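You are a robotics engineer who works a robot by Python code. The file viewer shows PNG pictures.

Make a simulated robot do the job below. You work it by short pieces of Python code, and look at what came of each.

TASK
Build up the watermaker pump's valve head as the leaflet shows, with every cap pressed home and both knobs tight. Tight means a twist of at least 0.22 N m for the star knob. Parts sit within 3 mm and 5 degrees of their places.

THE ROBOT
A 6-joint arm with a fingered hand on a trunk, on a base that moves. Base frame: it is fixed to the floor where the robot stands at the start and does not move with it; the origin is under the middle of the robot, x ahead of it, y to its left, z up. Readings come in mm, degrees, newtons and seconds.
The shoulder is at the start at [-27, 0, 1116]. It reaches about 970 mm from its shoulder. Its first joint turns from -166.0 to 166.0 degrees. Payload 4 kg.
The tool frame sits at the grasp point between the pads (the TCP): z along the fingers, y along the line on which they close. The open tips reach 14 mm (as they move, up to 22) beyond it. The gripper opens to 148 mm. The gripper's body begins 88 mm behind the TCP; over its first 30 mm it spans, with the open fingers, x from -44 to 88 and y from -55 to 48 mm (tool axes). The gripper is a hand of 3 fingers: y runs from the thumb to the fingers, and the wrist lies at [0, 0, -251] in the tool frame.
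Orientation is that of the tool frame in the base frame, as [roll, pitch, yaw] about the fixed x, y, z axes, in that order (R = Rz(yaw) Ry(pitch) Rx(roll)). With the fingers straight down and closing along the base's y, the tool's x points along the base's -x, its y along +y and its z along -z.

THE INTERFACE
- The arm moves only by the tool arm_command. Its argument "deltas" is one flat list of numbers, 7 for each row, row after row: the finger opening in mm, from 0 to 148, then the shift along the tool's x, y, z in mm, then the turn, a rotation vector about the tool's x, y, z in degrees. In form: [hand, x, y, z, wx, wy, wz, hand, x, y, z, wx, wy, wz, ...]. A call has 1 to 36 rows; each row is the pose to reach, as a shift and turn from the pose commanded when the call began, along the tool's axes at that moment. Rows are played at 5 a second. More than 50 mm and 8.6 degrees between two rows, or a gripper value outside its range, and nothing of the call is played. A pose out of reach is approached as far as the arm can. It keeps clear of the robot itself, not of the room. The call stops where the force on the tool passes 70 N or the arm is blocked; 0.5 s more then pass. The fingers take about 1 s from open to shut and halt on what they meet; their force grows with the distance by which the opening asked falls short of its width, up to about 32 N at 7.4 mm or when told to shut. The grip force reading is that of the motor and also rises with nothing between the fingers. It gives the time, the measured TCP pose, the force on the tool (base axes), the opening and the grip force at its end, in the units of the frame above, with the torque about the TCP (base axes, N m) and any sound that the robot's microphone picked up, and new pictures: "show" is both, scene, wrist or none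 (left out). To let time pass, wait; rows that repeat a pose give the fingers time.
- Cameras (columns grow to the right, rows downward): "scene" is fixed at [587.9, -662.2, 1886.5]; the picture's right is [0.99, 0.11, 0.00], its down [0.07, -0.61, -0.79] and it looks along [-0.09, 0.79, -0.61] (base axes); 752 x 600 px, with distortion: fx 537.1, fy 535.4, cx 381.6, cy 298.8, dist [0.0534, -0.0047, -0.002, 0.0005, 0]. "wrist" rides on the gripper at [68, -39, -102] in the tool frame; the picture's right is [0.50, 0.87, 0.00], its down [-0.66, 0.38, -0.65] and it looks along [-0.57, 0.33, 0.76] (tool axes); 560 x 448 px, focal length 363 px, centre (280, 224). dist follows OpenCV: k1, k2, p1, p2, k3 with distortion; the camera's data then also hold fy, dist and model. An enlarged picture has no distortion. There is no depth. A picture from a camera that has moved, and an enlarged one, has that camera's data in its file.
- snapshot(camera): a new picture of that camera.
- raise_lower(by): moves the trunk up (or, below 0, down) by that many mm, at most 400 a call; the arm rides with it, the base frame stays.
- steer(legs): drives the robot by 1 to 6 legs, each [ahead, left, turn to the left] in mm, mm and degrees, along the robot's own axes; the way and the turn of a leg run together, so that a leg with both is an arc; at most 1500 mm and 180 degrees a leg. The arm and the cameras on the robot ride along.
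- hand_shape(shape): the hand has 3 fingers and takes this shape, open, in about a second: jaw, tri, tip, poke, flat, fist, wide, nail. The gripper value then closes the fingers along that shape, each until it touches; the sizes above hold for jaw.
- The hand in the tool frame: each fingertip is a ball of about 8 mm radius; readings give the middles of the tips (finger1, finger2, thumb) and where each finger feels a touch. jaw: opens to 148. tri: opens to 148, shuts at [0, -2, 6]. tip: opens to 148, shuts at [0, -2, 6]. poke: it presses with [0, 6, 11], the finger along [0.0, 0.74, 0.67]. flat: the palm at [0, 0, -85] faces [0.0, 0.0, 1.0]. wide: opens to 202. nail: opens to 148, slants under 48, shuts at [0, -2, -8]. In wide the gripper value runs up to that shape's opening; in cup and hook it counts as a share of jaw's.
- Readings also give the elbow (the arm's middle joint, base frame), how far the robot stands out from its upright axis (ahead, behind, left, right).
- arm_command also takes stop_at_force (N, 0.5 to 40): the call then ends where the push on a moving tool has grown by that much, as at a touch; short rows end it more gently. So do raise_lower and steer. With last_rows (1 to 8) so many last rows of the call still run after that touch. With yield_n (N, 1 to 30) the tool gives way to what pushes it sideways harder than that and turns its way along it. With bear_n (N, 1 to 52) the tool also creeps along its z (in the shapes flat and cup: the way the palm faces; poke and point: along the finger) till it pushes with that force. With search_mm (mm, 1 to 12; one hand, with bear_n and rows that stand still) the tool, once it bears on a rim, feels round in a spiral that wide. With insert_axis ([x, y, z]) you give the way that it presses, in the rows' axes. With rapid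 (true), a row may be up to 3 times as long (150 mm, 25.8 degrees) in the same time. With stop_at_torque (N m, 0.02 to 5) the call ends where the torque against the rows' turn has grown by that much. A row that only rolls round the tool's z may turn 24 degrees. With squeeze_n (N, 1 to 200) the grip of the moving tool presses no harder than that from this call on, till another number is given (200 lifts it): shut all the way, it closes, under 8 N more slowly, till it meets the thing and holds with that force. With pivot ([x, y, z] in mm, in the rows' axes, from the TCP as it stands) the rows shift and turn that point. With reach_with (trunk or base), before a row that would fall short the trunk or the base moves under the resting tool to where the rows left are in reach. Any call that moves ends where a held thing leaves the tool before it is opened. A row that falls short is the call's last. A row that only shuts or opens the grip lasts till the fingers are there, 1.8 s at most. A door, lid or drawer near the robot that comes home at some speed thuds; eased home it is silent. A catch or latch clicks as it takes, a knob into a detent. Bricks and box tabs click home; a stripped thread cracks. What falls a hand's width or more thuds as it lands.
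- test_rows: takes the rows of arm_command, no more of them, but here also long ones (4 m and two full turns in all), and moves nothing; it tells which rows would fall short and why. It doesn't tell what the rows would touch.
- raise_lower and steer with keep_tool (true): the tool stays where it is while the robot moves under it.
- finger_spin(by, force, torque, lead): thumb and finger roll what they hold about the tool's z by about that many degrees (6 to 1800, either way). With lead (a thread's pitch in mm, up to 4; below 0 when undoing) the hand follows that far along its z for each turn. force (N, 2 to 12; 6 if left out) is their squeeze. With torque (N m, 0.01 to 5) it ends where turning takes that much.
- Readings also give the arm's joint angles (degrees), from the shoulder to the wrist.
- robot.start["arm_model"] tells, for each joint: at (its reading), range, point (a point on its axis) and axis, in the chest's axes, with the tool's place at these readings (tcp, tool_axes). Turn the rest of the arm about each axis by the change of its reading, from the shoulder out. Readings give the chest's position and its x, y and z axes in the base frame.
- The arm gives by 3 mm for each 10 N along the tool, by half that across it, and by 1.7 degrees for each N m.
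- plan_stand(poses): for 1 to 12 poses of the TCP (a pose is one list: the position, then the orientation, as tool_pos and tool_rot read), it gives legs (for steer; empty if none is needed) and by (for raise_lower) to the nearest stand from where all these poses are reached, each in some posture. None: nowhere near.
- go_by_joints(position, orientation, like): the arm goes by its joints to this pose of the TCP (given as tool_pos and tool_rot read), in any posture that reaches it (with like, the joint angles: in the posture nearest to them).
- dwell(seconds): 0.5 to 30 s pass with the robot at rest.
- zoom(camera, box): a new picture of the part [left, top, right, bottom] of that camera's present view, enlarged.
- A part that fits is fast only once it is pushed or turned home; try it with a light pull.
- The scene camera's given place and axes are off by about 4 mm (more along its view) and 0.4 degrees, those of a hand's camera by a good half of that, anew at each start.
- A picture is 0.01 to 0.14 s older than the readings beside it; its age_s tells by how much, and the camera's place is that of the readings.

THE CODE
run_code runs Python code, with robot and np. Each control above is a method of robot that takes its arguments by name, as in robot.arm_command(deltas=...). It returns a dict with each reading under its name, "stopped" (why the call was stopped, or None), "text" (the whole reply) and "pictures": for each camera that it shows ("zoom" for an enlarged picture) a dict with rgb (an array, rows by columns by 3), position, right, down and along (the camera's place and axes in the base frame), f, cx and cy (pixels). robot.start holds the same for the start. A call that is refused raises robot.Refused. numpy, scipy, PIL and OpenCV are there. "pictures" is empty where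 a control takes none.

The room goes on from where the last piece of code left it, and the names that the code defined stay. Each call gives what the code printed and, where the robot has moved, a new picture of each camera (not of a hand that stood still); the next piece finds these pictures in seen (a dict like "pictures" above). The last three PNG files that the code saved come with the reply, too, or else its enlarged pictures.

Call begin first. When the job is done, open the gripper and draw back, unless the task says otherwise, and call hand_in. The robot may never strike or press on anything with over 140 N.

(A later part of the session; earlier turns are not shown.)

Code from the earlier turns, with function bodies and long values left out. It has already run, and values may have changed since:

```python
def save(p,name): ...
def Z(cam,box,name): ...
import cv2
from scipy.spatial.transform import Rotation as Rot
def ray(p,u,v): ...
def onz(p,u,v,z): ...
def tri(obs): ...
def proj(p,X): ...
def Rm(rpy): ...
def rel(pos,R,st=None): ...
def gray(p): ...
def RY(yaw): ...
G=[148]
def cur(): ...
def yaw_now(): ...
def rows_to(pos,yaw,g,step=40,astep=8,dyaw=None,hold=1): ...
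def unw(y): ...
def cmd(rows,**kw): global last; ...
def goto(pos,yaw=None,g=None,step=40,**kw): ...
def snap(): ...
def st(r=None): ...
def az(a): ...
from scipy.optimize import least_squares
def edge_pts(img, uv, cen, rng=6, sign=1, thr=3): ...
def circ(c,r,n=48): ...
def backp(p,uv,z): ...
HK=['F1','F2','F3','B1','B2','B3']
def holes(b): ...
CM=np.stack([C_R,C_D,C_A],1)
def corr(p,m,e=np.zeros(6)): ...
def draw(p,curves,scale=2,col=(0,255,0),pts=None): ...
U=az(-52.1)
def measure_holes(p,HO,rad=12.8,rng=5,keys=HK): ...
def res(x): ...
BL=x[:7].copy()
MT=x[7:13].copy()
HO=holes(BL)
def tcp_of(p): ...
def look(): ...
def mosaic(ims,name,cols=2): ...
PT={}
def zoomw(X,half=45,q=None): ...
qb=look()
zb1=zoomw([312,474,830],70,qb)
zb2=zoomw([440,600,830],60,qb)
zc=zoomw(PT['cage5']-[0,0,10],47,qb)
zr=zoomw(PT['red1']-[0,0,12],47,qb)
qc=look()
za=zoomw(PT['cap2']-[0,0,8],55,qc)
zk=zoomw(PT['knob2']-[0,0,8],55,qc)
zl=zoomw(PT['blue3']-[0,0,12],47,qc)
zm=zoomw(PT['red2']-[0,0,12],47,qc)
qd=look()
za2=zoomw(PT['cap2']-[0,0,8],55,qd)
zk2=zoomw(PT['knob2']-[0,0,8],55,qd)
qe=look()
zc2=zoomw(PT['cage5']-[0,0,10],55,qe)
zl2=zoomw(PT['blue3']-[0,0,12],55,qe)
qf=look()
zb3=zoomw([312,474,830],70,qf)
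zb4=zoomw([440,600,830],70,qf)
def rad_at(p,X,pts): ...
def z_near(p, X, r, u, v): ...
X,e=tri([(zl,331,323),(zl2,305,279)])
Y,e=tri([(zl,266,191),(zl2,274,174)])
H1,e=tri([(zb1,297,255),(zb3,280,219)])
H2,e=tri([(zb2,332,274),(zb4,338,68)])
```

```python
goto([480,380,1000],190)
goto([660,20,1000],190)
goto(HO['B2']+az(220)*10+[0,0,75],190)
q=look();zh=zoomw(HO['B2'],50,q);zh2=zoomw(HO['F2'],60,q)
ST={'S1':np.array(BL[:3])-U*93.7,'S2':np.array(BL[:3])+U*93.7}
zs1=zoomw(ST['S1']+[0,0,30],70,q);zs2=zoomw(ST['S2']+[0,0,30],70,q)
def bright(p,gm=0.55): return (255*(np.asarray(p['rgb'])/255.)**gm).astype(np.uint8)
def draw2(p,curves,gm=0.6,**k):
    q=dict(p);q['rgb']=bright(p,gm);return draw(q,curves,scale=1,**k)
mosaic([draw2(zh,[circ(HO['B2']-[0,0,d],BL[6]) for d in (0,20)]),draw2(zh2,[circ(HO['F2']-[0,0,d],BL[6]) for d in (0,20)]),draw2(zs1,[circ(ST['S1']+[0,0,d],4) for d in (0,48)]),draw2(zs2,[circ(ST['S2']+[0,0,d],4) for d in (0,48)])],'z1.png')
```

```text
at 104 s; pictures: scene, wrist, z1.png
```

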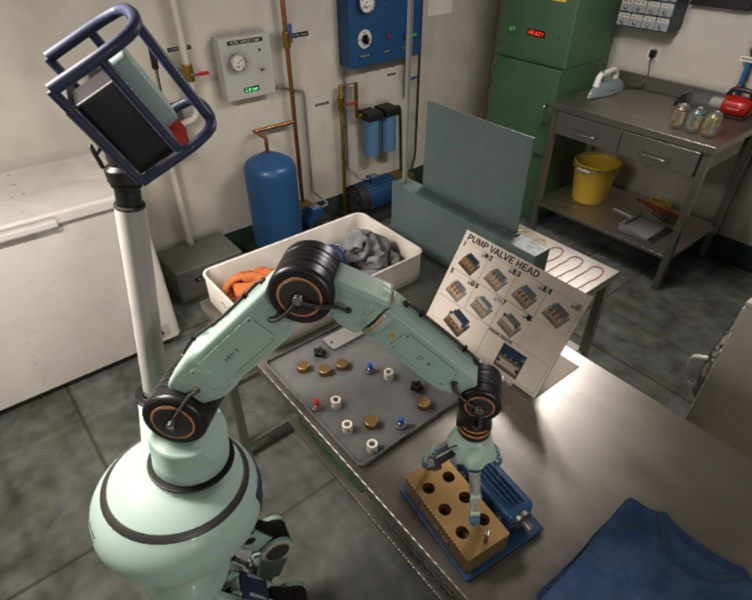

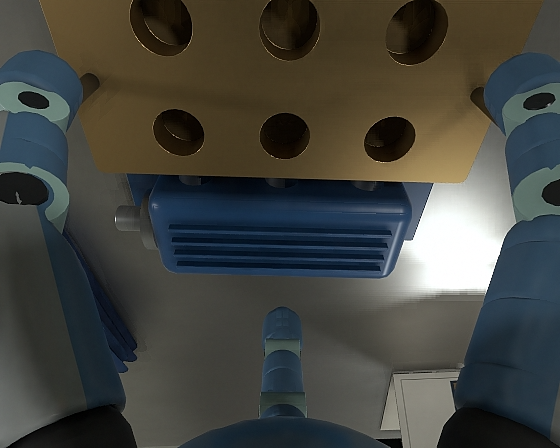

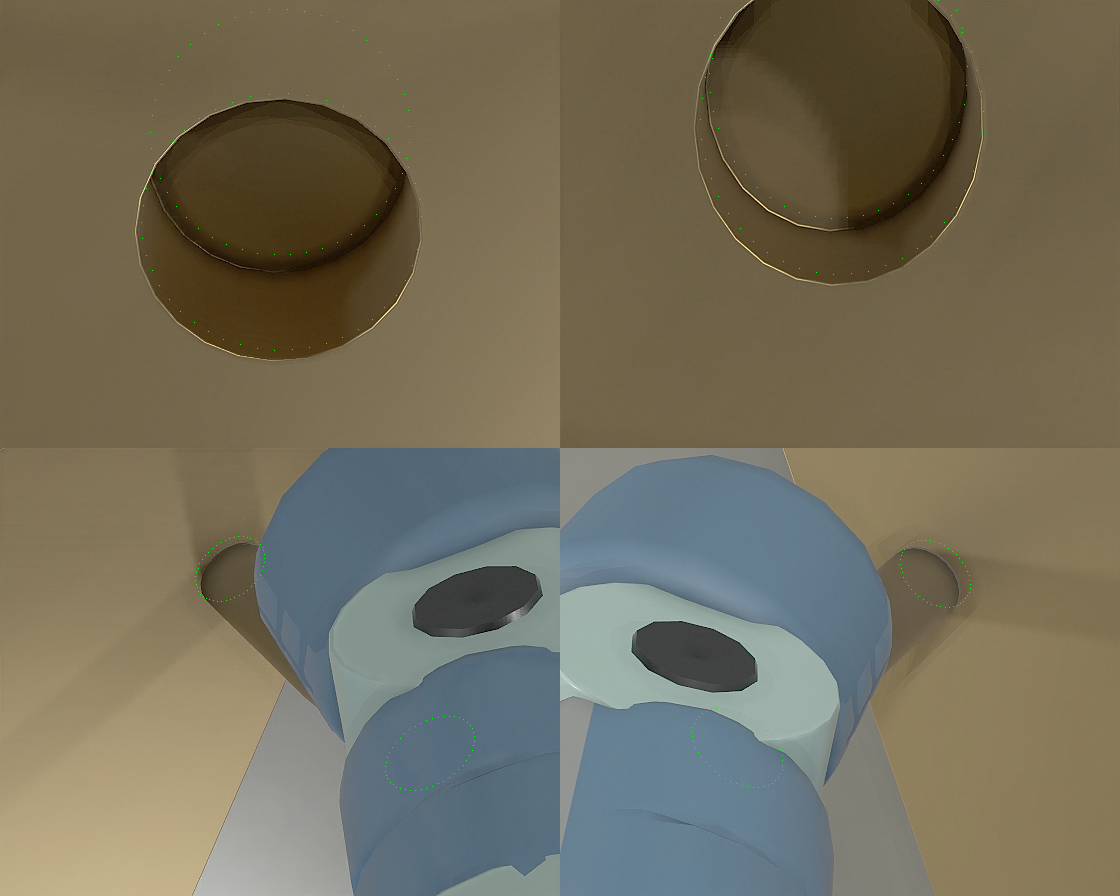

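```python
def zoomw(X,half=45,q=None):
    q=q or look()
    u,v=proj(q,X);half=int(round(half/5)*5);h=int(half*0.8)
    l=int(np.clip(u-half,0,560-2*half));t=int(np.clip(v-h,0,448-2*h))
    z=dict(robot.zoom(camera='wrist',box=[l,t,l+2*half,t+2*h])['pictures']['zoom'])
    s=z['f']/363.2;z['cx']+=0.5*(s-1);z['cy']+=0.5*(s-1)
    zz=corr(z,MT);zz['tcp']=tcp_of(z);zz['raw']=z;return zz
def fit_circle(p,c,r,rng,sign=1,thr=2,img=None,n=72,fixr=False,amask=None,it=2):
    img=np.log(gray(p)+8)*50 if img is None else img
    c=np.array(c,float)
    for k in range(it):
        P=circ(c,r,n)
        if amask is not None: P=P[amask(np.linspace(0,360,n,endpoint=False))]
        e,ok=edge_pts(img,proj(p,P),proj(p,c),rng=rng if k==0 else max(2.5,rng/2),sign=sign,thr=thr)
        B=backp(p,e[ok],c[2])
        f=lambda x:np.linalg.norm(B[:,:2]-x[:2],axis=1)-(r if fixr else x[2])
        s=least_squares(f,[c[0],c[1],r],loss='cauchy',f_scale=0.15)
        c[:2]=s.x[:2]
        if not fixr: r=s.x[2]
    return c,r,int((np.abs(s.fun)<0.3).sum()),e[ok]
zh=zoomw(HO['B2'],50,q)
print(fit_circle(q,HO['B2'],13.3,4)[:3],fit_circle(zh,HO['B2'],13.3,14)[:3],HO['B2'])
def move(d,g=None,n=1,hold=1,dyaw=0,**kw):
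    # world-frame shift from the commanded pose
    if g is None:g=G[0]
    R0=RY(yaw_now());dl=R0.T@np.array(d,float)
    rows=[[g]+list(dl*(i+1)/n)+[0,0,-dyaw*(i+1)/n] for i in range(n)]
    return cmd(rows+[rows[-1]]*hold,**kw)
P=np.array(BL[:3])-U*28
goto(P+[0,0,70],190,g=10)
goto(P+[0,0,24],190,g=10);st();print(look()['tcp'])
r=move([0,0,-16],n=16,hold=0,stop_at_force=3);print(r['text']);q=look();print(q['tcp'])
r=robot.dwell(seconds=0.6);st(r);last=r
d=measure_holes(q,HO,13.3);print({k:len(v) for k,v in d.items()})
move([0,0,30]);print(look()['tcp'])
```

```text
(array([689.08,  -8.61, 876.58]), np.float64(13.374574755489121), 70) (array([689.16,  -8.67, 876.58]), np.float64(13.497231620553487), 72) [688.39  -8.65 876.58]
{'time_s': 106.3, 'tool_pos': [650.4, -3.2, 902.8], 'tool_rot': [179.9, 0.2, -170.2], 'ft_force': [-0.1, 0.4, 0.0], 'mean force': None, 'moment': [-0.04, 0.01, 0.02], 'opening': 12.4, 'grip_force': 0.1}
[650.55  -2.84 903.74]
STOPPED: stopped in row 8: the force on the tool changed by as much as was asked; the commanded pose now lies on the row's line, as far along as the tool got
time_s: 108.4
tool_pos: [650.5, -1.1, 897.1]
tool_rot: [179.9, 0.2, -170.1]
ft_force: [-0.3, 0.9, 1.8]
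moment: [-0.04, 0.01, -0.01]
opening: 9.7
grip_force: 0.2
shape: tip
fingertips: [[10.9, 6.0, 6.5], [-11.1, 7.2, 5.8], [-0.2, -13.9, 5.6]]
touch: [-, -, [1.4, -13.8, 14.8]]
joint angles: [28.6, 29.8, 0.0, 103.9, 6.3, 39.1, -103.4]
elbow: [403.2, 9.4, 1391.3]
joints allow a turn about the tool's z of: [270.0, -70.0]
trunk travel left (down, up): [-266.0, 51.0]
robot x, y, heading: [168.5, 0.4, 29.6]
stands out: [477.0, 284.0, 333.0, 295.0]
chest position: [120.9, -30.4, 1119.5]
chest axes: [[0.8597, 0.491, -0.1409], [-0.4959, 0.8684, 0.0], [0.1224, 0.0699, 0.99]]
stopped in row 8: the force on the tool changed by as much as was asked; the commanded pose now lies on the row's line, as far along as the tool got
[652.14  -1.89 898.25]
{'time_s': 109.0, 'tool_pos': [650.6, -1.1, 897.1], 'tool_rot': [179.9, 0.2, -170.2], 'ft_force': [-0.2, -0.3, 0.7], 'mean force': [0.34, 0.09, 0.85], 'moment': [-0.04, 0.03, -0.01], 'opening': 9.7, 'grip_force': 0.2}
{'F1': 46, 'F2': 48, 'F3': 43, 'B1': 40, 'B2': 0, 'B3': 0}
[651.94   1.34 928.09]
at 110 s; pictures: scene, wrist, 157_zoom.png
```

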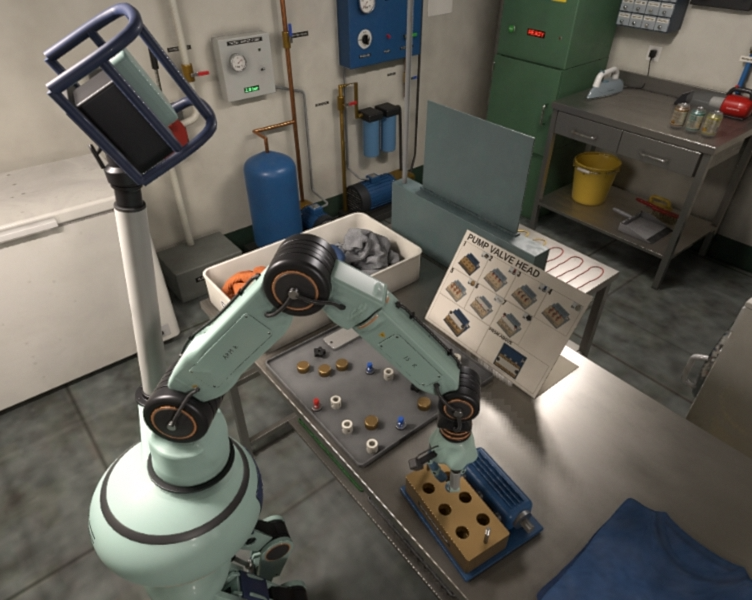

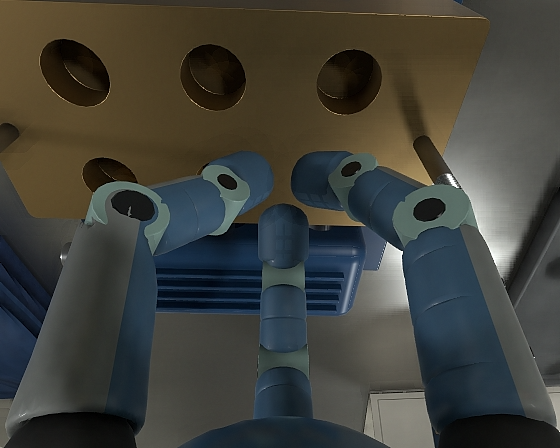

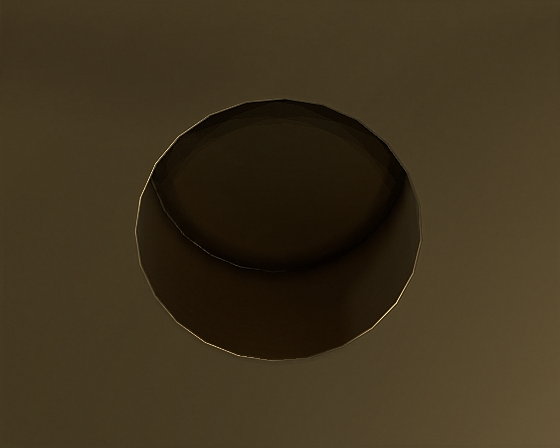

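```python
DZ=6.1
MT[2]-=DZ;BL[2]+=DZ;HO=holes(BL);ZB=BL[2]
for k in PT: PT[k]=PT[k]+[0,0,DZ]
ST={'S1':np.array(BL[:3])-U*93.7,'S2':np.array(BL[:3])+U*93.7}
def locate(q,keys=HK,rot=False,verbose=False):
    # refine camera position from the bore rims; returns corrected picture
    q=dict(q);g=np.log(gray(q)+8)*50;e=np.zeros(6);p0=q['raw']
    for rng in (6,2.5):
        qq=corr(p0,MT,e);D={}
        for k in keys:
            uv=proj(qq,circ(HO[k],BL[6]));ee,ok=edge_pts(g,uv,proj(qq,HO[k]),rng=rng,thr=3)
            if ok.sum()>15: D[k]=ee[ok]
        def f(e):
            qq=corr(p0,MT,e)
            return np.concatenate([(np.linalg.norm(backp(qq,D[k],ZB)-HO[k],axis=1)-BL[6])/0.15 for k in D]+[e[:3]/0.6,e[3:]/0.04])
        s=least_squares(f,e,loss='cauchy',f_scale=3 if rng>3 else 1);e=s.x
    out=corr(p0,MT,e);out['tcp']=tcp_of(p0)+e[:3];out['raw']=p0;out['e']=e;out['nin']=int((np.abs(s.fun)<2).sum())
    return out
def rep(tag=''):
    q=locate(look());print(tag,'true',q['tcp'],'e',q['e'][:3],q['nin'],'read',last['tool_pos'],last['tool_rot']);return q
rep('start')
robot.dwell(seconds=1);rep('dwell')
for d in [(0,0,-10),(0,0,-10),(1,0,0),(1,0,0),(-1,0,0),(-1,0,0),(0,1,0),(0,1,0),(0,-1,0),(0,-1,0),(0,0,-3),(0,0,3),(0,0,-3)]:
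    move(d,hold=2);rep(str(d))
r=move([0,0,-12],n=16,hold=0,stop_at_force=6);rep('touch');print(r['fingertips'],r.get('touch'))
r=robot.dwell(seconds=0.6);st(r);last=r
move([0,0,30],n=2);rep('up')
```

```text
start true [652.1    1.15 927.76] e [ 0.16 -0.19 -0.33] 176 read [651.9, 1.5, 928.0] [179.9, 0.2, -170.2]
dwell true [651.69   0.96 927.79] e [ 0.07 -0.41 -0.3 ] 177 read [651.9, 1.5, 928.0] [179.9, 0.2, -170.2]
(0, 0, -10) true [651.56   0.98 917.71] e [ 0.52 -0.1  -0.22] 188 read [650.2, 1.1, 918.7] [179.9, 0.2, -170.1]
(0, 0, -10) true [650.7   -0.86 908.77] e [-0.29  1.4  -0.55] 194 read [649.9, -0.9, 908.6] [179.9, 0.2, -170.2]
(1, 0, 0) true [651.69  -0.55 907.76] e [ 0.94  1.07 -0.58] 193 read [651.3, -1.3, 907.5] [179.9, 0.2, -170.2]
(1, 0, 0) true [654.16  -0.23 907.94] e [-0.94  1.39 -0.73] 191 read [652.9, -1.6, 908.6] [179.9, 0.2, -170.1]
(-1, 0, 0) true [652.58   0.52 907.25] e [-0.85  0.48 -1.55] 189 read [651.1, -0.7, 907.9] [179.9, 0.2, -170.1]
(-1, 0, 0) true [651.52   0.1  907.28] e [ 0.29 -0.16 -0.56] 193 read [651.5, -0.1, 907.9] [179.9, 0.2, -170.2]
(0, 1, 0) true [651.24   1.73 907.18] e [ 0.73 -0.1  -0.77] 189 read [649.7, 1.5, 907.5] [179.9, 0.2, -170.1]
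(0, 1, 0) true [651.12   2.4  906.05] e [-0.24  0.8  -1.44] 190 read [650.1, 2.1, 907.1] [179.9, 0.2, -170.2]
(0, -1, 0) true [651.22   1.41 906.11] e [ 0.08  0.69 -1.07] 191 read [650.3, 0.5, 906.8] [179.9, 0.2, -170.2]
(0, -1, 0) true [651.77  -0.08 907.46] e [-0.48  0.39 -0.85] 191 read [650.4, -0.5, 908.1] [179.9, 0.2, -170.2]
(0, 0, -3) true [651.58  -0.03 904.26] e [-0.04  0.72 -0.9 ] 201 read [651.4, 0.1, 905.5] [179.9, 0.2, -170.1]
(0, 0, 3) true [651.27  -0.07 907.24] e [ 0.09  0.46 -1.37] 192 read [650.7, -0.8, 908.6] [179.9, 0.2, -170.2]
(0, 0, -3) true [651.42   0.1  904.07] e [1.17 0.94 0.02] 205 read [650.1, -0.3, 904.7] [179.9, 0.2, -170.2]
STOPPED: stopped in row 15: the force on the tool changed by as much as was asked; the commanded pose now lies on the row's line, as far along as the tool got
touch true [651.83   0.15 896.49] e [-0.57  1.21 -0.69] 204 read [651.1, -0.3, 897.2] [179.9, 0.2, -170.1]
[[10.7, 6.9, 5.6], [-11.1, 7.2, 5.8], [-0.2, -13.9, 5.6]] [[11.1, 3.2, 14.5], None, [0.8, -14.1, 14.7]]
{'time_s': 123.9, 'tool_pos': [650.6, -0.2, 896.5], 'tool_rot': [179.9, 0.3, -170.1], 'ft_force': [0.5, 0.2, 2.6], 'mean force': [0.11, -0.05, 1.87], 'moment': [-0.01, -0.05, 0.01], 'opening': 10.6, 'grip_force': 0.0}
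up true [650.78  -1.29 925.37] e [-1.43  0.61 -0.5 ] 186 read [649.3, -1.5, 925.5] [179.9, 0.3, -170.2]
at 125 s; pictures: scene, wrist
```

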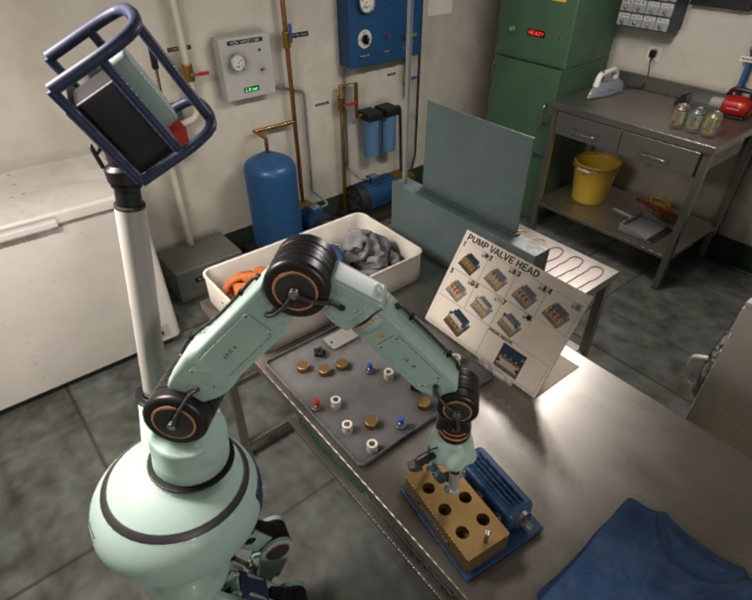

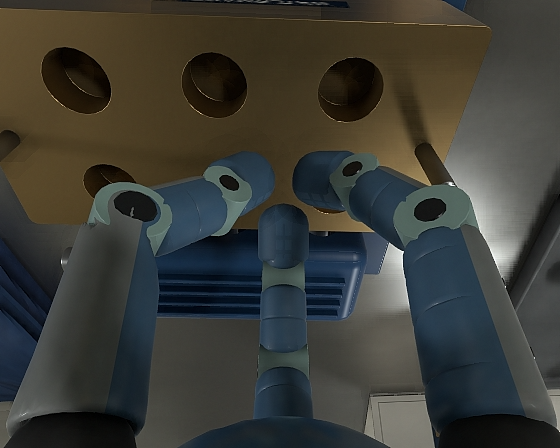

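```python
q=look()
def toolray(u,v,p=None):
    p=p or q
    o,d=ray(p,u,v);R=np.stack([p['raw']['right'],p['raw']['down'],p['raw']['along']],1)@CM.T
    return R.T@(o-tcp_of(p['raw'])),R.T@d
er=np.array([0.866,0.5,0]);en=np.array([0.5,-0.866,0])
for nm,(u,v) in {'dist':(351,168),'mid':(428,210)}.items():
    o,d=toolray(u,v);t=(9-o@en)/(d@en);X=o+t*d;print(nm,X@er,X[2])
PT['red3']=np.array([320,238,858.4])
goto([600,60,1000],190,g=34)
goto([320,238,940],190)
goto(PT['red3']+[0,0,40],190)
q=look();print(q['tcp'])
z=zoomw(PT['red3']-[0,0,14],70,q);mosaic([q,z],'z1.png')
```

```text
dist 29.801989952299113 -11.178785299247167
mid 44.47674407827562 -41.24728946462791
[322.85 239.05 898.97]
at 129 s; pictures: scene, wrist, z1.png
```

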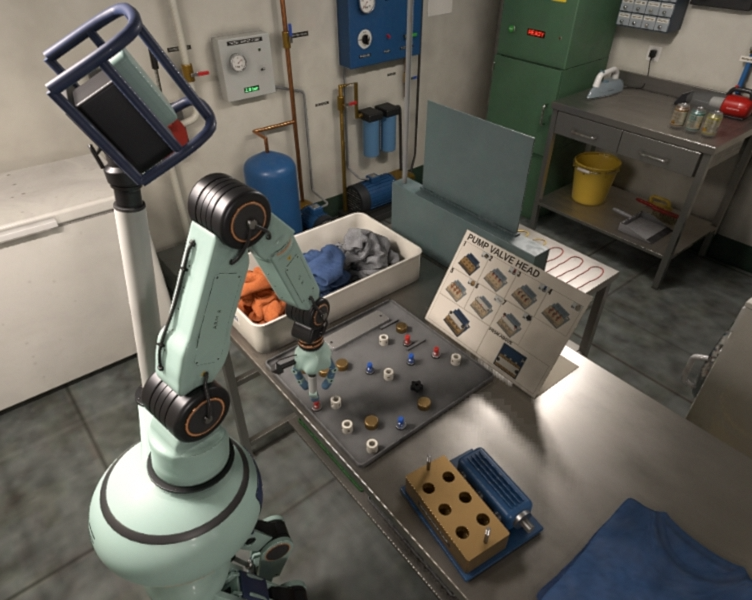

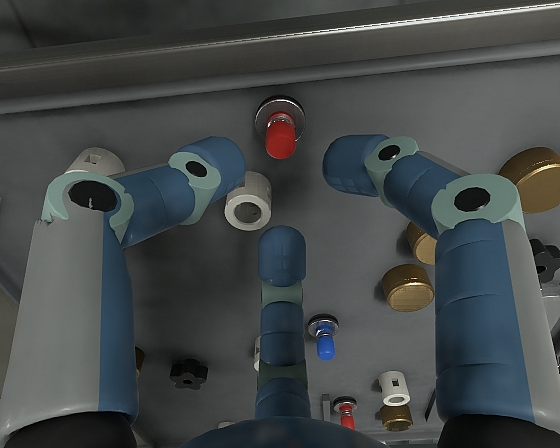

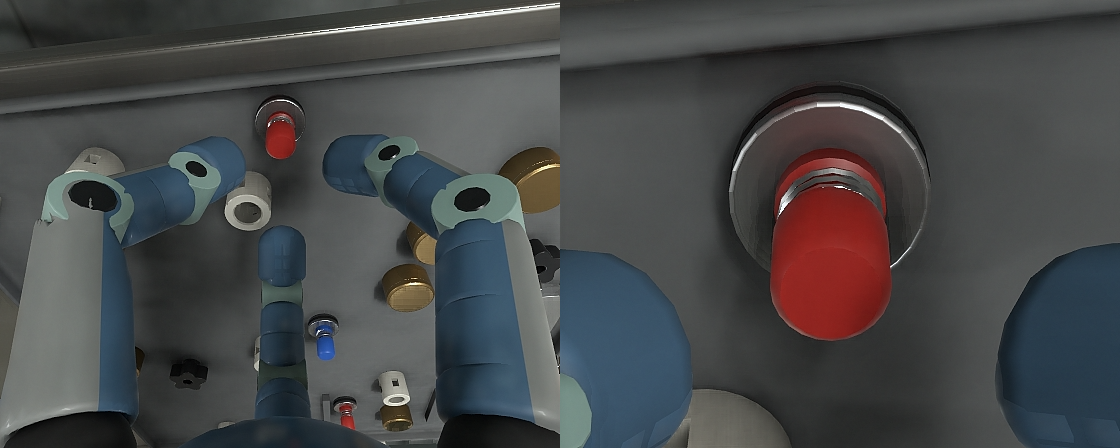

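```python
from scipy.spatial import ConvexHull
def hull(p,X,prof,R=None):
    P=np.vstack([circ([0,0,dz],r,40) for r,dz in prof])
    if R is not None: P=P@R.T
    uv=proj(p,P+X);return uv,ConvexHull(uv)
def fit_sil(p,X,prof,img,rngs=(14,6,4),sign=-1,thr=2,freez=False,keep=None,N=90,tilt=False,zs=1.0):
    X=np.array(X,float);X0=X.copy();w=np.zeros(2)
    def RR(w): return Rot.from_rotvec([w[0],w[1],0],degrees=True).as_matrix() if tilt else None
    for rng in rngs:
        uv,h=hull(p,X,prof,RR(w));Vv=uv[h.vertices];Vv=np.vstack([Vv,Vv[:1]])
        L=np.r_[0,np.cumsum(np.linalg.norm(np.diff(Vv,axis=0),axis=1))];s=np.linspace(0,L[-1],N,endpoint=False)
        Q=np.stack([np.interp(s,L,Vv[:,0]),np.interp(s,L,Vv[:,1])],1)
        nn=h.equations[np.argmax(Q@h.equations[:,:2].T+h.equations[:,2],axis=1),:2]
        if keep is not None:
            m=keep(Q,nn);Q=Q[m];nn=nn[m]
        e,ok=edge_pts(img,Q,Q-nn,rng=rng,sign=sign,thr=thr);e=e[ok]
        def f(x):
            Y=np.array([x[0],x[1],x[2] if freez else X0[2]])
            _,h=hull(p,Y,prof,RR(x[3:5]))
            return np.r_[np.max(e@h.equations[:,:2].T+h.equations[:,2],axis=1),(x[2]-X0[2])/zs,x[3:5]/3]
        s=least_squares(f,np.r_[X,w],loss='cauchy',f_scale=max(0.8,rng/5),diff_step=None,x_scale=1)
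        X=np.array([s.x[0],s.x[1],s.x[2] if freez else X0[2]]);w=s.x[3:5]
    rr=s.fun[:-3]
    return dict(X=X,w=w,n=int((np.abs(rr)<1.5).sum()),N=len(Q),med=float(np.median(rr)),e=e,outline=hull(p,X,prof,RR(w)))
def show_fit(p,fits,curves=(),gm=0.7):
    im=bright(p,gm).copy()
    for f in fits:
        uv,h=f['outline'];cv2.polylines(im,[np.round(uv[h.vertices]*16).astype(np.int32)],True,(0,255,0),1,cv2.LINE_AA,4)
        for e in f['e']: cv2.circle(im,(int(round(e[0])),int(round(e[1]))),1,(255,0,255),-1)
    for c in curves:
        for a in proj(p,c): cv2.circle(im,(int(round(a[0])),int(round(a[1]))),1,(0,255,255),-1)
    return im
def colimg(p,col):
    a=np.asarray(p['rgb']).astype(float)+6;s=a.sum(2)
    if col=='red': return 255*np.clip((a[...,0]/s-0.36)/0.25,0,1)
    if col=='blue': return 255*np.clip((a[...,2]/s-0.50)/0.10,0,1)
STEM=[(6.5,-13.3),(6.5,-2.5),(6.1,-1),(5,0)]
def blob(p,img,X,rad=120):
    m=(img>128).astype(np.uint8);m=cv2.morphologyEx(m,cv2.MORPH_OPEN,np.ones((5,5),np.uint8))
    n,lab,stt,cen=cv2.connectedComponentsWithStats(m);u=proj(p,X)
    c=[i for i in range(1,n) if np.linalg.norm(cen[i]-u)<rad];i=max(c,key=lambda i:stt[i,4]);return cen[i]
def find_valve(p,X,col):
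    img=colimg(p,col);c=blob(p,img,X-[0,0,7]);X=onz(p,*c,X[2]-7)+[0,0,7]
    return fit_sil(p,X,STEM,img,thr=8)
f=find_valve(z,PT['red3'],'red');print({k:f[k] for k in ['X','n','N','med']},z['tcp'])
c,r_,n_,e_=fit_circle(z,f['X']-[0,0,24.3],12.4,8,sign=-1,amask=lambda a:np.abs((a-220+180)%360-180)<100);print(c,r_,n_)
mosaic([show_fit(z,[f],[circ(f['X']-[0,0,24.8],12.7)]),np.dstack([colimg(z,'red')]*3)],'z1.png')
```

```text
{'X': array([321.92, 237.21, 858.4 ]), 'n': 30, 'N': 90, 'med': 2.115118772921989} [322.85 239.05 898.97]
[322.02 237.62 834.1 ] 12.798654741294197 34
at 129 s; pictures: z1.png
```

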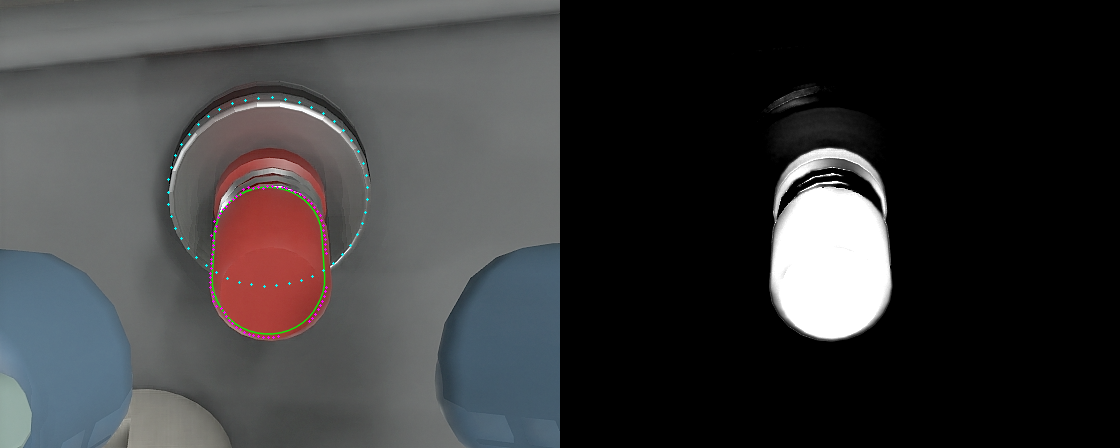

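```python
STEM=[(6.85,-13.0),(6.85,-2.2),(6.4,-0.8),(5.3,0)]
def valve_rel(X,col):
    z=zoomw(X-[0,0,14],70);f=find_valve(z,X,col);return z,f
z,f=valve_rel(PT['red3'],'red');X=f['X'];print(X,f['n'],f['med'])
d=X+[0,0,1.5]-z['tcp']
move([d[0],d[1],-15],g=28,hold=2)
z,f=valve_rel(X,'red');X=f['X'];d=X+[0,0,1.5]-z['tcp'];print(X,f['n'],d)
move(d,n=3,hold=2)
z,f=valve_rel(X,'red');X=f['X'];d=X+[0,0,1.5]-z['tcp'];print(X,f['n'],d);st()
mosaic([show_fit(z,[f],[circ(f['X']-[0,0,24.8],12.7)])],'z1.png',1)
```

```text
[321.86 237.52 858.4 ] 72 0.2869480844954069
[321.33 237.48 858.4 ] 72 [ -1.29  -1.48 -24.46]
[321.4  236.02 858.4 ] 66 [ 0.11  2.55 -1.04]
{'time_s': 131.1, 'tool_pos': [320.7, 234.1, 859.4], 'tool_rot': [179.9, -0.4, -170.1], 'ft_force': [0.5, -0.4, -0.7], 'mean force': [0.11, -0.11, -0.23], 'moment': [0.03, -0.04, 0.03], 'opening': 27.3, 'grip_force': 0.1}
at 131 s; pictures: scene, wrist, z1.png
```

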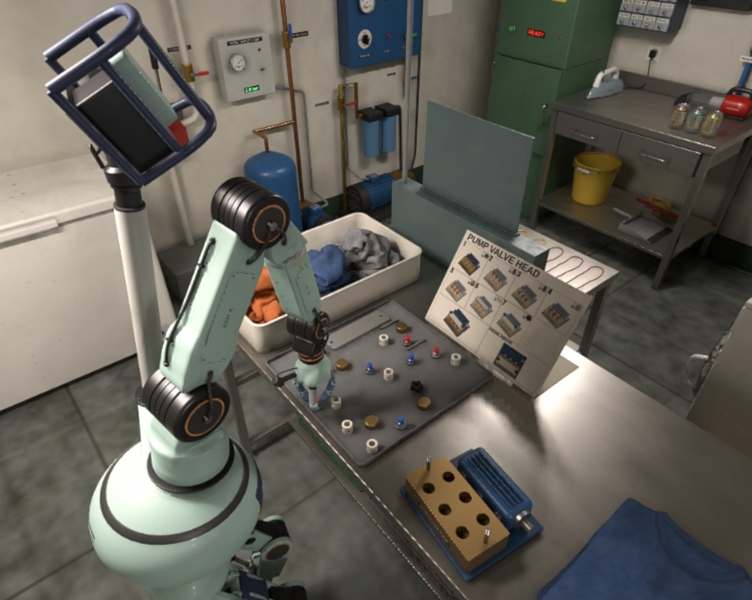

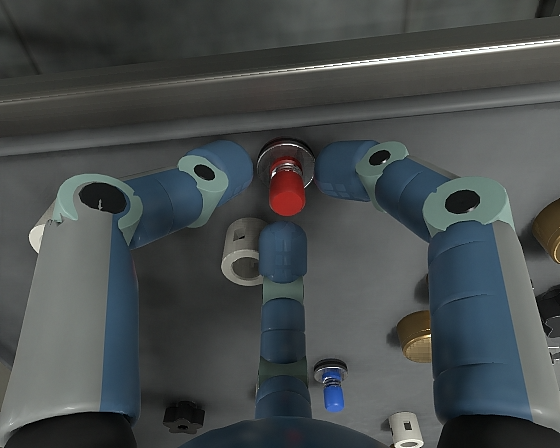

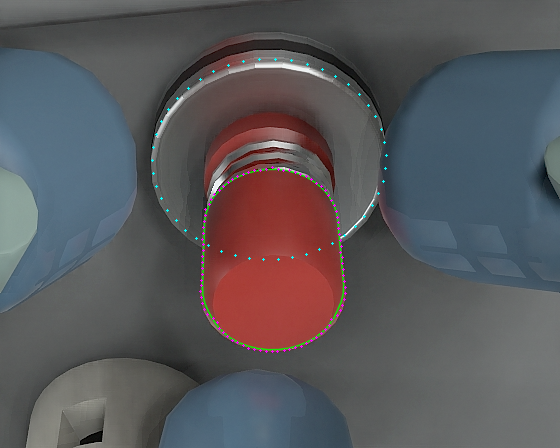

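```python
def centre(fn,X,dz,tol=0.7,ztol=1.0,it=4):
    for i in range(it):
        z,f=fn(X);X=f['X'];d=X+[0,0,dz]-z['tcp'];print('  centre',X,f['n'],d)
        if np.linalg.norm(d[:2])<tol and abs(d[2])<ztol: break
        if i<it-1: move(d,hold=2)
    return X,z,f
X,z,f=centre(lambda X:valve_rel(X,'red'),X,1.5)
r=cmd([[0,0,0,0,0,0,0]]*3,squeeze_n=7);print(r['text'])
z,f=valve_rel(X,'red');print(f['X']-z['tcp'],f['n'])
mosaic([show_fit(z,[f],[circ(f['X']-[0,0,24.8],12.7)])],'z1.png',1)
```

```text
centre [321.39 236.01 858.4 ] 67 [ 0.1   2.54 -1.04]
  centre [320.02 235.28 858.4 ] 80 [-1.29 -1.25  1.41]
  centre [319.54 235.94 858.4 ] 76 [ 0.83  0.04 -0.28]
  centre [321.64 236.17 858.4 ] 72 [-0.    0.09 -0.49]
time_s: 134.8
tool_pos: [319.8, 237.1, 859.4]
tool_rot: [179.9, -0.4, -170.1]
ft_force: [0.1, 0.4, 0.4]
mean force: [0.01, 0.0, 0.04]
moment: [-0.03, -0.01, -0.01]
opening: 8.6
grip_force: 4.4
shape: tip
fingertips: [[11.0, 5.9, 4.9], [-11.9, 7.0, 6.3], [0.1, -10.2, 6.2]]
touch: [[6.1, 4.6, 4.8], [-6.9, 3.7, 6.0], [0.2, -5.3, 6.1]]
joint angles: [-25.9, 17.6, 0.0, 142.3, -14.4, 13.3, -30.3]
elbow: [272.7, 130.8, 1438.6]
joints allow a turn about the tool's z of: [200.0, -140.0]
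trunk travel left (down, up): [-266.0, 51.0]
robot x, y, heading: [168.5, 0.4, 29.6]
stands out: [306.0, 284.0, 333.0, 260.0]
chest position: [120.9, -30.4, 1119.5]
chest axes: [[0.8597, 0.4909, -0.141], [-0.4959, 0.8684, 0.0], [0.1224, 0.0699, 0.99]]
[-0.96  2.31 -1.88] 28
at 135 s; pictures: scene, wrist, z1.png
```

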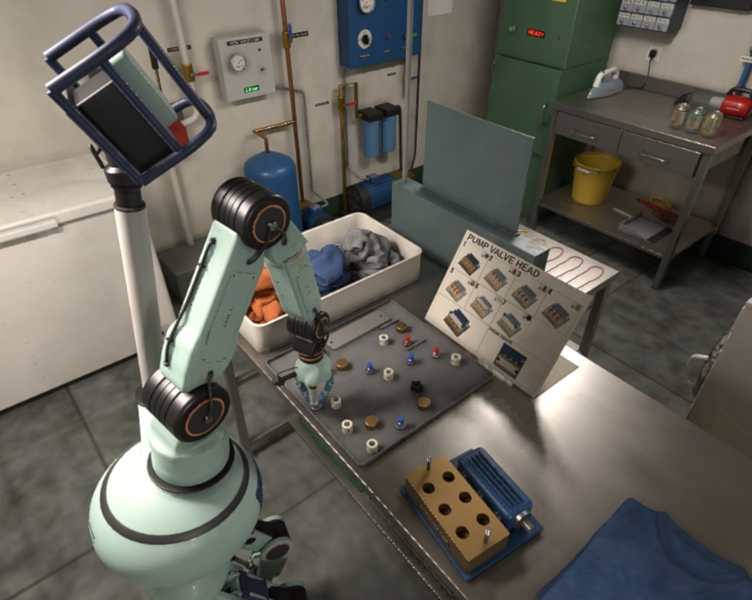

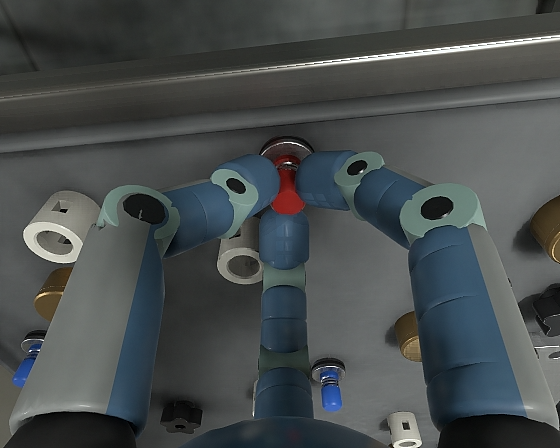

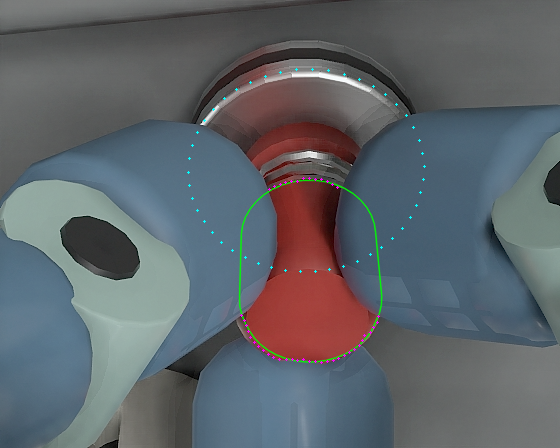

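```python
def toolframe(p):
    R=np.stack([p['raw']['right'],p['raw']['down'],p['raw']['along']],1)@CM.T
    return R,p['tcp']
def arcmask(p,half):
    a0=np.degrees(np.arctan2(*(p['position']-p['tcp'])[[1,0]]))
    return lambda a:np.abs((a-a0+180)%360-180)<half
def held_valve(col,top=-1.9,p=None):
    # returns disc centre and stem top in world, from a zoom
    q=look();R,t=toolframe(q)
    z=p or zoomw(t+[0,0,top-16],50,q);t=z['tcp']
    X=t+R@np.array([0.3,1.5,0])+[0,0,top]
    img=colimg(z,col)
    f=fit_sil(z,X,STEM,img,rngs=(22,8,4),thr=8,keep=lambda Q,n:(n[:,1]>0.55)|(n[:,1]<-0.88))
    c,r_,n_,e_=fit_circle(z,f['X']-[0,0,24.3],12.75,12,sign=-1,amask=arcmask(z,58),fixr=True,n=180)
    return z,f,c,n_,e_
move([0,0,24],n=3,hold=1);st()
move([0,0,40],n=2,hold=2);st()
z,f,c,n_,e_=held_valve('red');R,t=toolframe(z)
print(R.T@(f['X']-t),f['n'],R.T@(c-t),n_,last['fingertips'],last.get('touch'))
f['e']=np.vstack([f['e'],e_])
mosaic([show_fit(z,[f],[circ(c,12.75)])],'z1.png',1)
```

```text
{'time_s': 135.9, 'tool_pos': [321.0, 235.5, 885.2], 'tool_rot': [179.8, -0.7, -170.2], 'ft_force': [-0.8, -0.5, 0.0], 'mean force': None, 'moment': [0.02, -0.02, -0.01], 'opening': 8.6, 'grip_force': 4.6}
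{'time_s': 136.9, 'tool_pos': [320.1, 234.6, 924.3], 'tool_rot': [179.8, -0.7, -170.2], 'ft_force': [-0.3, -0.3, -0.9], 'mean force': [-0.12, -0.43, 0.07], 'moment': [0.01, -0.02, -0.01], 'opening': 8.6, 'grip_force': 5.0}
[0.77 2.7  1.91] 19 [ 0.29  2.23 26.21] 56 [[11.0, 5.9, 4.9], [-11.9, 7.0, 6.3], [0.1, -10.2, 6.2]] [[5.9, 3.4, 4.9], [-6.5, 3.9, 6.3], [-0.6, -4.8, 5.6]]
at 137 s; pictures: scene, wrist, z1.png
```

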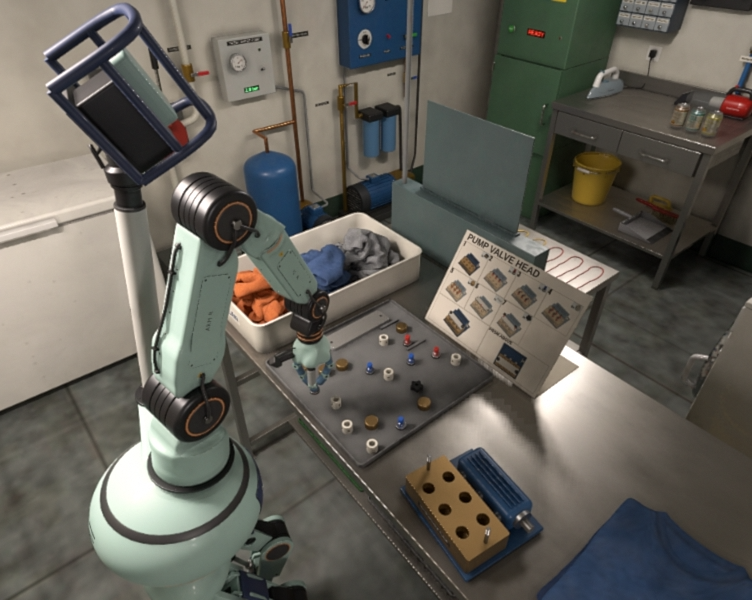

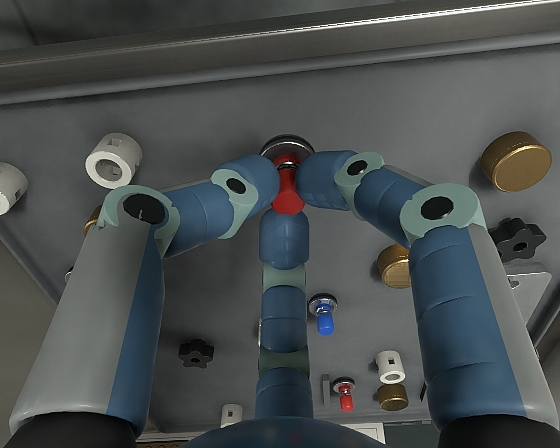

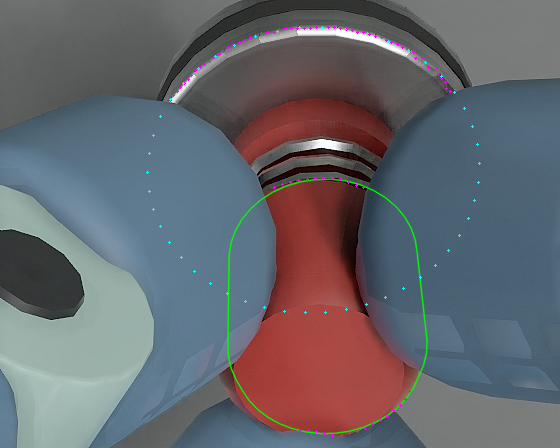

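```python
OFF=R.T@(c-t)+[0,0,7.5]   # bottom centre of the held part in the tool frame
def over(key,OFF,h,yaw):
    return HO[key]+[0,0,h]-RY(yaw)@OFF
def align(key,OFF,h,tol=0.35,it=6,keys=HK,ztol=1.0):
    for i in range(it):
        q=locate(look(),keys);R,t=toolframe(q);b=t+R@OFF;d=HO[key]+[0,0,h]-b
        print('  align',d,q['nin'],q['e'][:3])
        if np.linalg.norm(d[:2])<tol and abs(d[2])<ztol: break
        if i<it-1: move(d*[0.85,0.85,1],hold=2,n=int(abs(d[2])//10)+1)
    return q,d
goto([320,236,1000],190)
goto(over('B2',OFF,80,190),190)
goto(over('B2',OFF,20,190),190)
q,d=align('B2',OFF,3)
R,t=toolframe(q);z=zoomw(HO['B2'],60,q)
mosaic([draw2(q,[circ(HO[k],BL[6]) for k in HK]),z],'z1.png');st()
Z('scene',[440,470,490,510],'z2.png');
```

```text
align [ -4.17  -0.19 -16.81] 208 [ 2.08  0.14 -0.42]
  align [-1.57 -0.61  0.03] 196 [ 0.3  -0.26  0.16]
  align [ 0.36 -1.4  -0.3 ] 197 [-0.69  0.   -0.51]
  align [ 0.23 -0.4  -0.13] 200 [ 0.64  0.51 -1.03]
  align [ 0.22 -0.36 -0.16] 202 [ 0.65  0.5  -1.  ]
  align [0.14 0.55 0.  ] 200 [-1.11 -0.66  0.06]
{'time_s': 145.4, 'tool_pos': [688.7, -12.4, 919.3], 'tool_rot': [-179.9, 0.0, -169.8], 'ft_force': [-0.6, 0.1, -0.9], 'mean force': [0.02, -0.25, -0.71], 'moment': [0.02, 0.0, -0.02], 'opening': 7.8, 'grip_force': 5.1}
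at 145 s; pictures: scene, wrist, z1.png, z2.png
```

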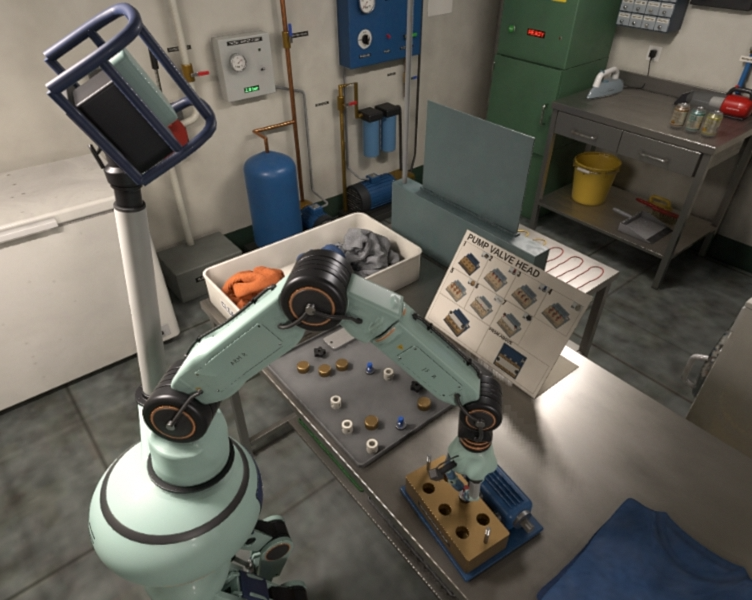

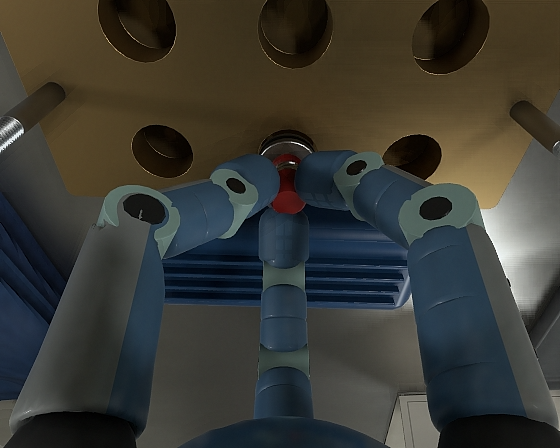

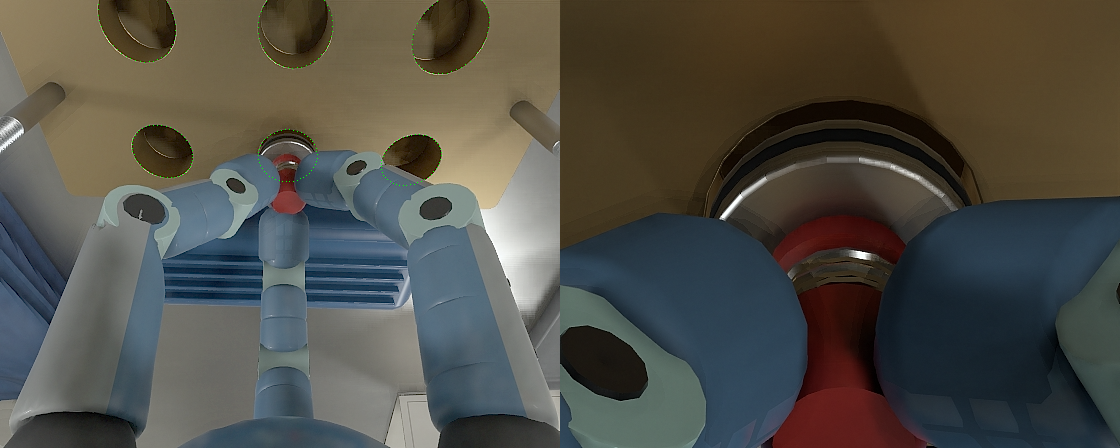

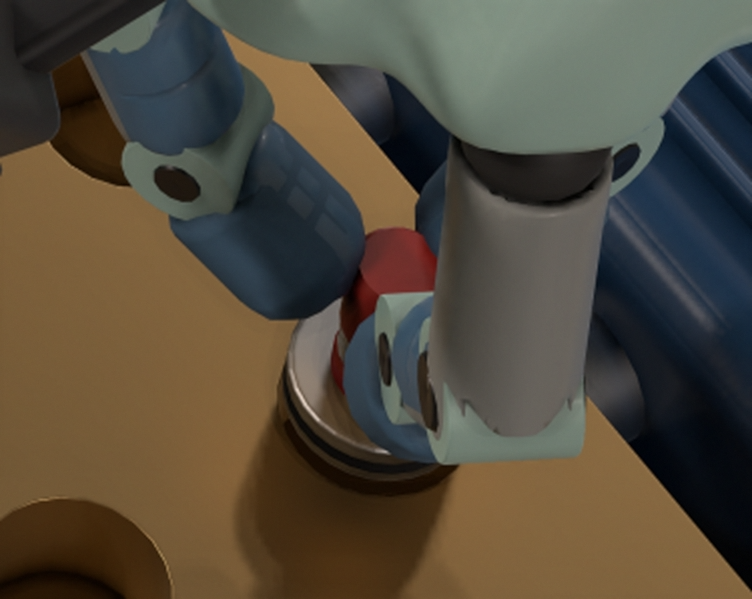

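```python
def bottom(OFF,key,keys=HK):
    q=locate(look(),keys);R,t=toolframe(q);return t+R@OFF-HO[key],q
r=move([d[0]*0.5,d[1]*0.5,-8],n=8,hold=0,stop_at_force=3);st();b,q=bottom(OFF,'B2');print(b)
if not r['stopped']:
    r=move([-b[0]*0.5,-b[1]*0.5,-15],n=12,hold=0,stop_at_force=3);st();b,q=bottom(OFF,'B2');print(b)
print(r['fingertips'],r.get('touch'))
mosaic([q,zoomw(HO['B2'],60,q)],'z1.png')
```

```text
{'time_s': 147.3, 'tool_pos': [689.7, -10.0, 911.7], 'tool_rot': [-179.9, 0.0, -169.8], 'ft_force': [0.4, -0.3, 0.6], 'mean force': None, 'moment': [0.0, -0.04, 0.01], 'opening': 7.5, 'grip_force': 4.3}
[ 0.79  0.58 -4.85]
STOPPED: stopped in row 12: the force on the tool changed by as much as was asked; the commanded pose now lies on the row's line, as far along as the tool got
{'time_s': 150.3, 'tool_pos': [687.7, -9.9, 900.1], 'tool_rot': [-179.9, 0.0, -169.8], 'ft_force': [-0.1, 0.0, 0.1], 'mean force': None, 'moment': [0.01, 0.0, 0.02], 'opening': 7.1, 'grip_force': 5.4}
[ -0.63   0.36 -17.49]
[[12.2, 6.9, 5.9], [-10.8, 6.6, 5.9], [-0.8, -10.2, 5.4]] [[7.0, 4.8, 7.2], [-6.7, 4.9, 5.6], [0.6, -5.2, 5.9]]
at 150 s; pictures: scene, wrist, z1.png
```

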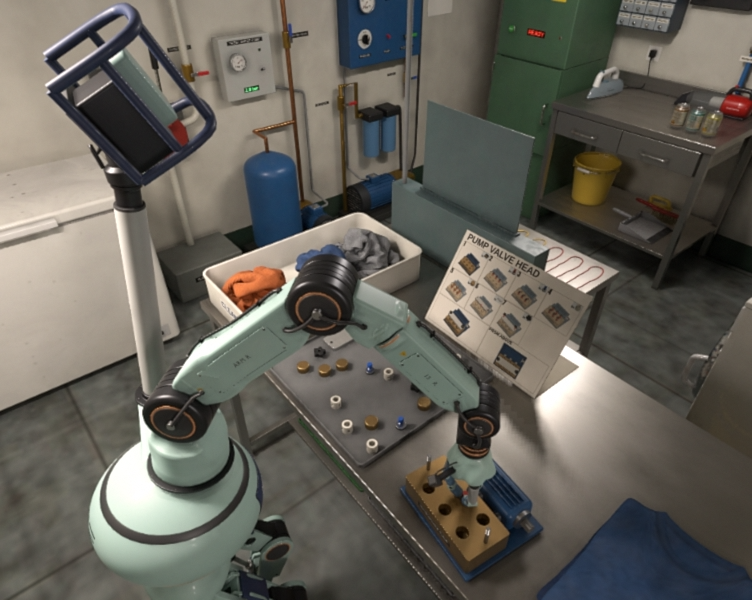

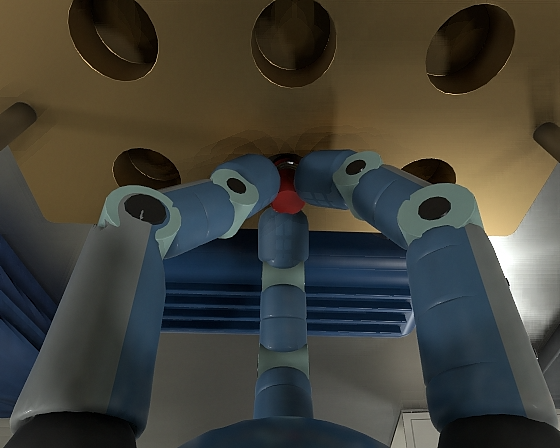

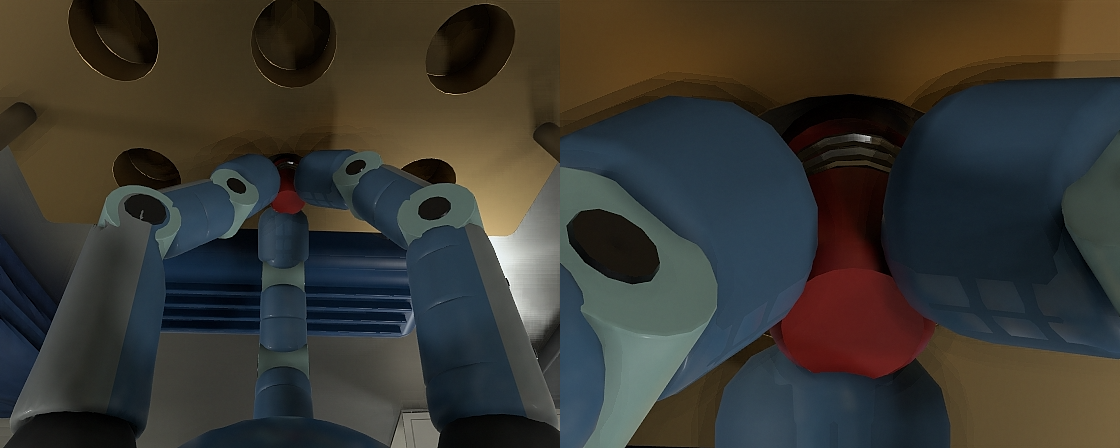

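```python
cmd([[24,0,0,0,0,0,0]]*3);st()
move([0,0,40],n=3,hold=2)
q=locate(look(),['F1','F2','F3','B1','B3']);z=zoomw(HO['B2']+[0,0,5],55,q)
f=find_valve(z,HO['B2']+[0,0,14],'red');print(f['X']+q['e'][:3]-HO['B2'],f['n'])
mosaic([q,show_fit(z,[f],[circ(HO['B2']-q['e'][:3],BL[6])])],'z1.png')
```

```text
{'time_s': 151.7, 'tool_pos': [687.7, -9.9, 899.8], 'tool_rot': [-179.9, 0.0, -169.8], 'ft_force': [-0.3, -0.8, -0.3], 'mean force': [0.16, -0.14, 0.45], 'moment': [0.0, -0.02, 0.02], 'opening': 24.8, 'grip_force': 0.0}
[-0.71  0.28 14.41] 41
at 153 s; pictures: scene, wrist, z1.png
```

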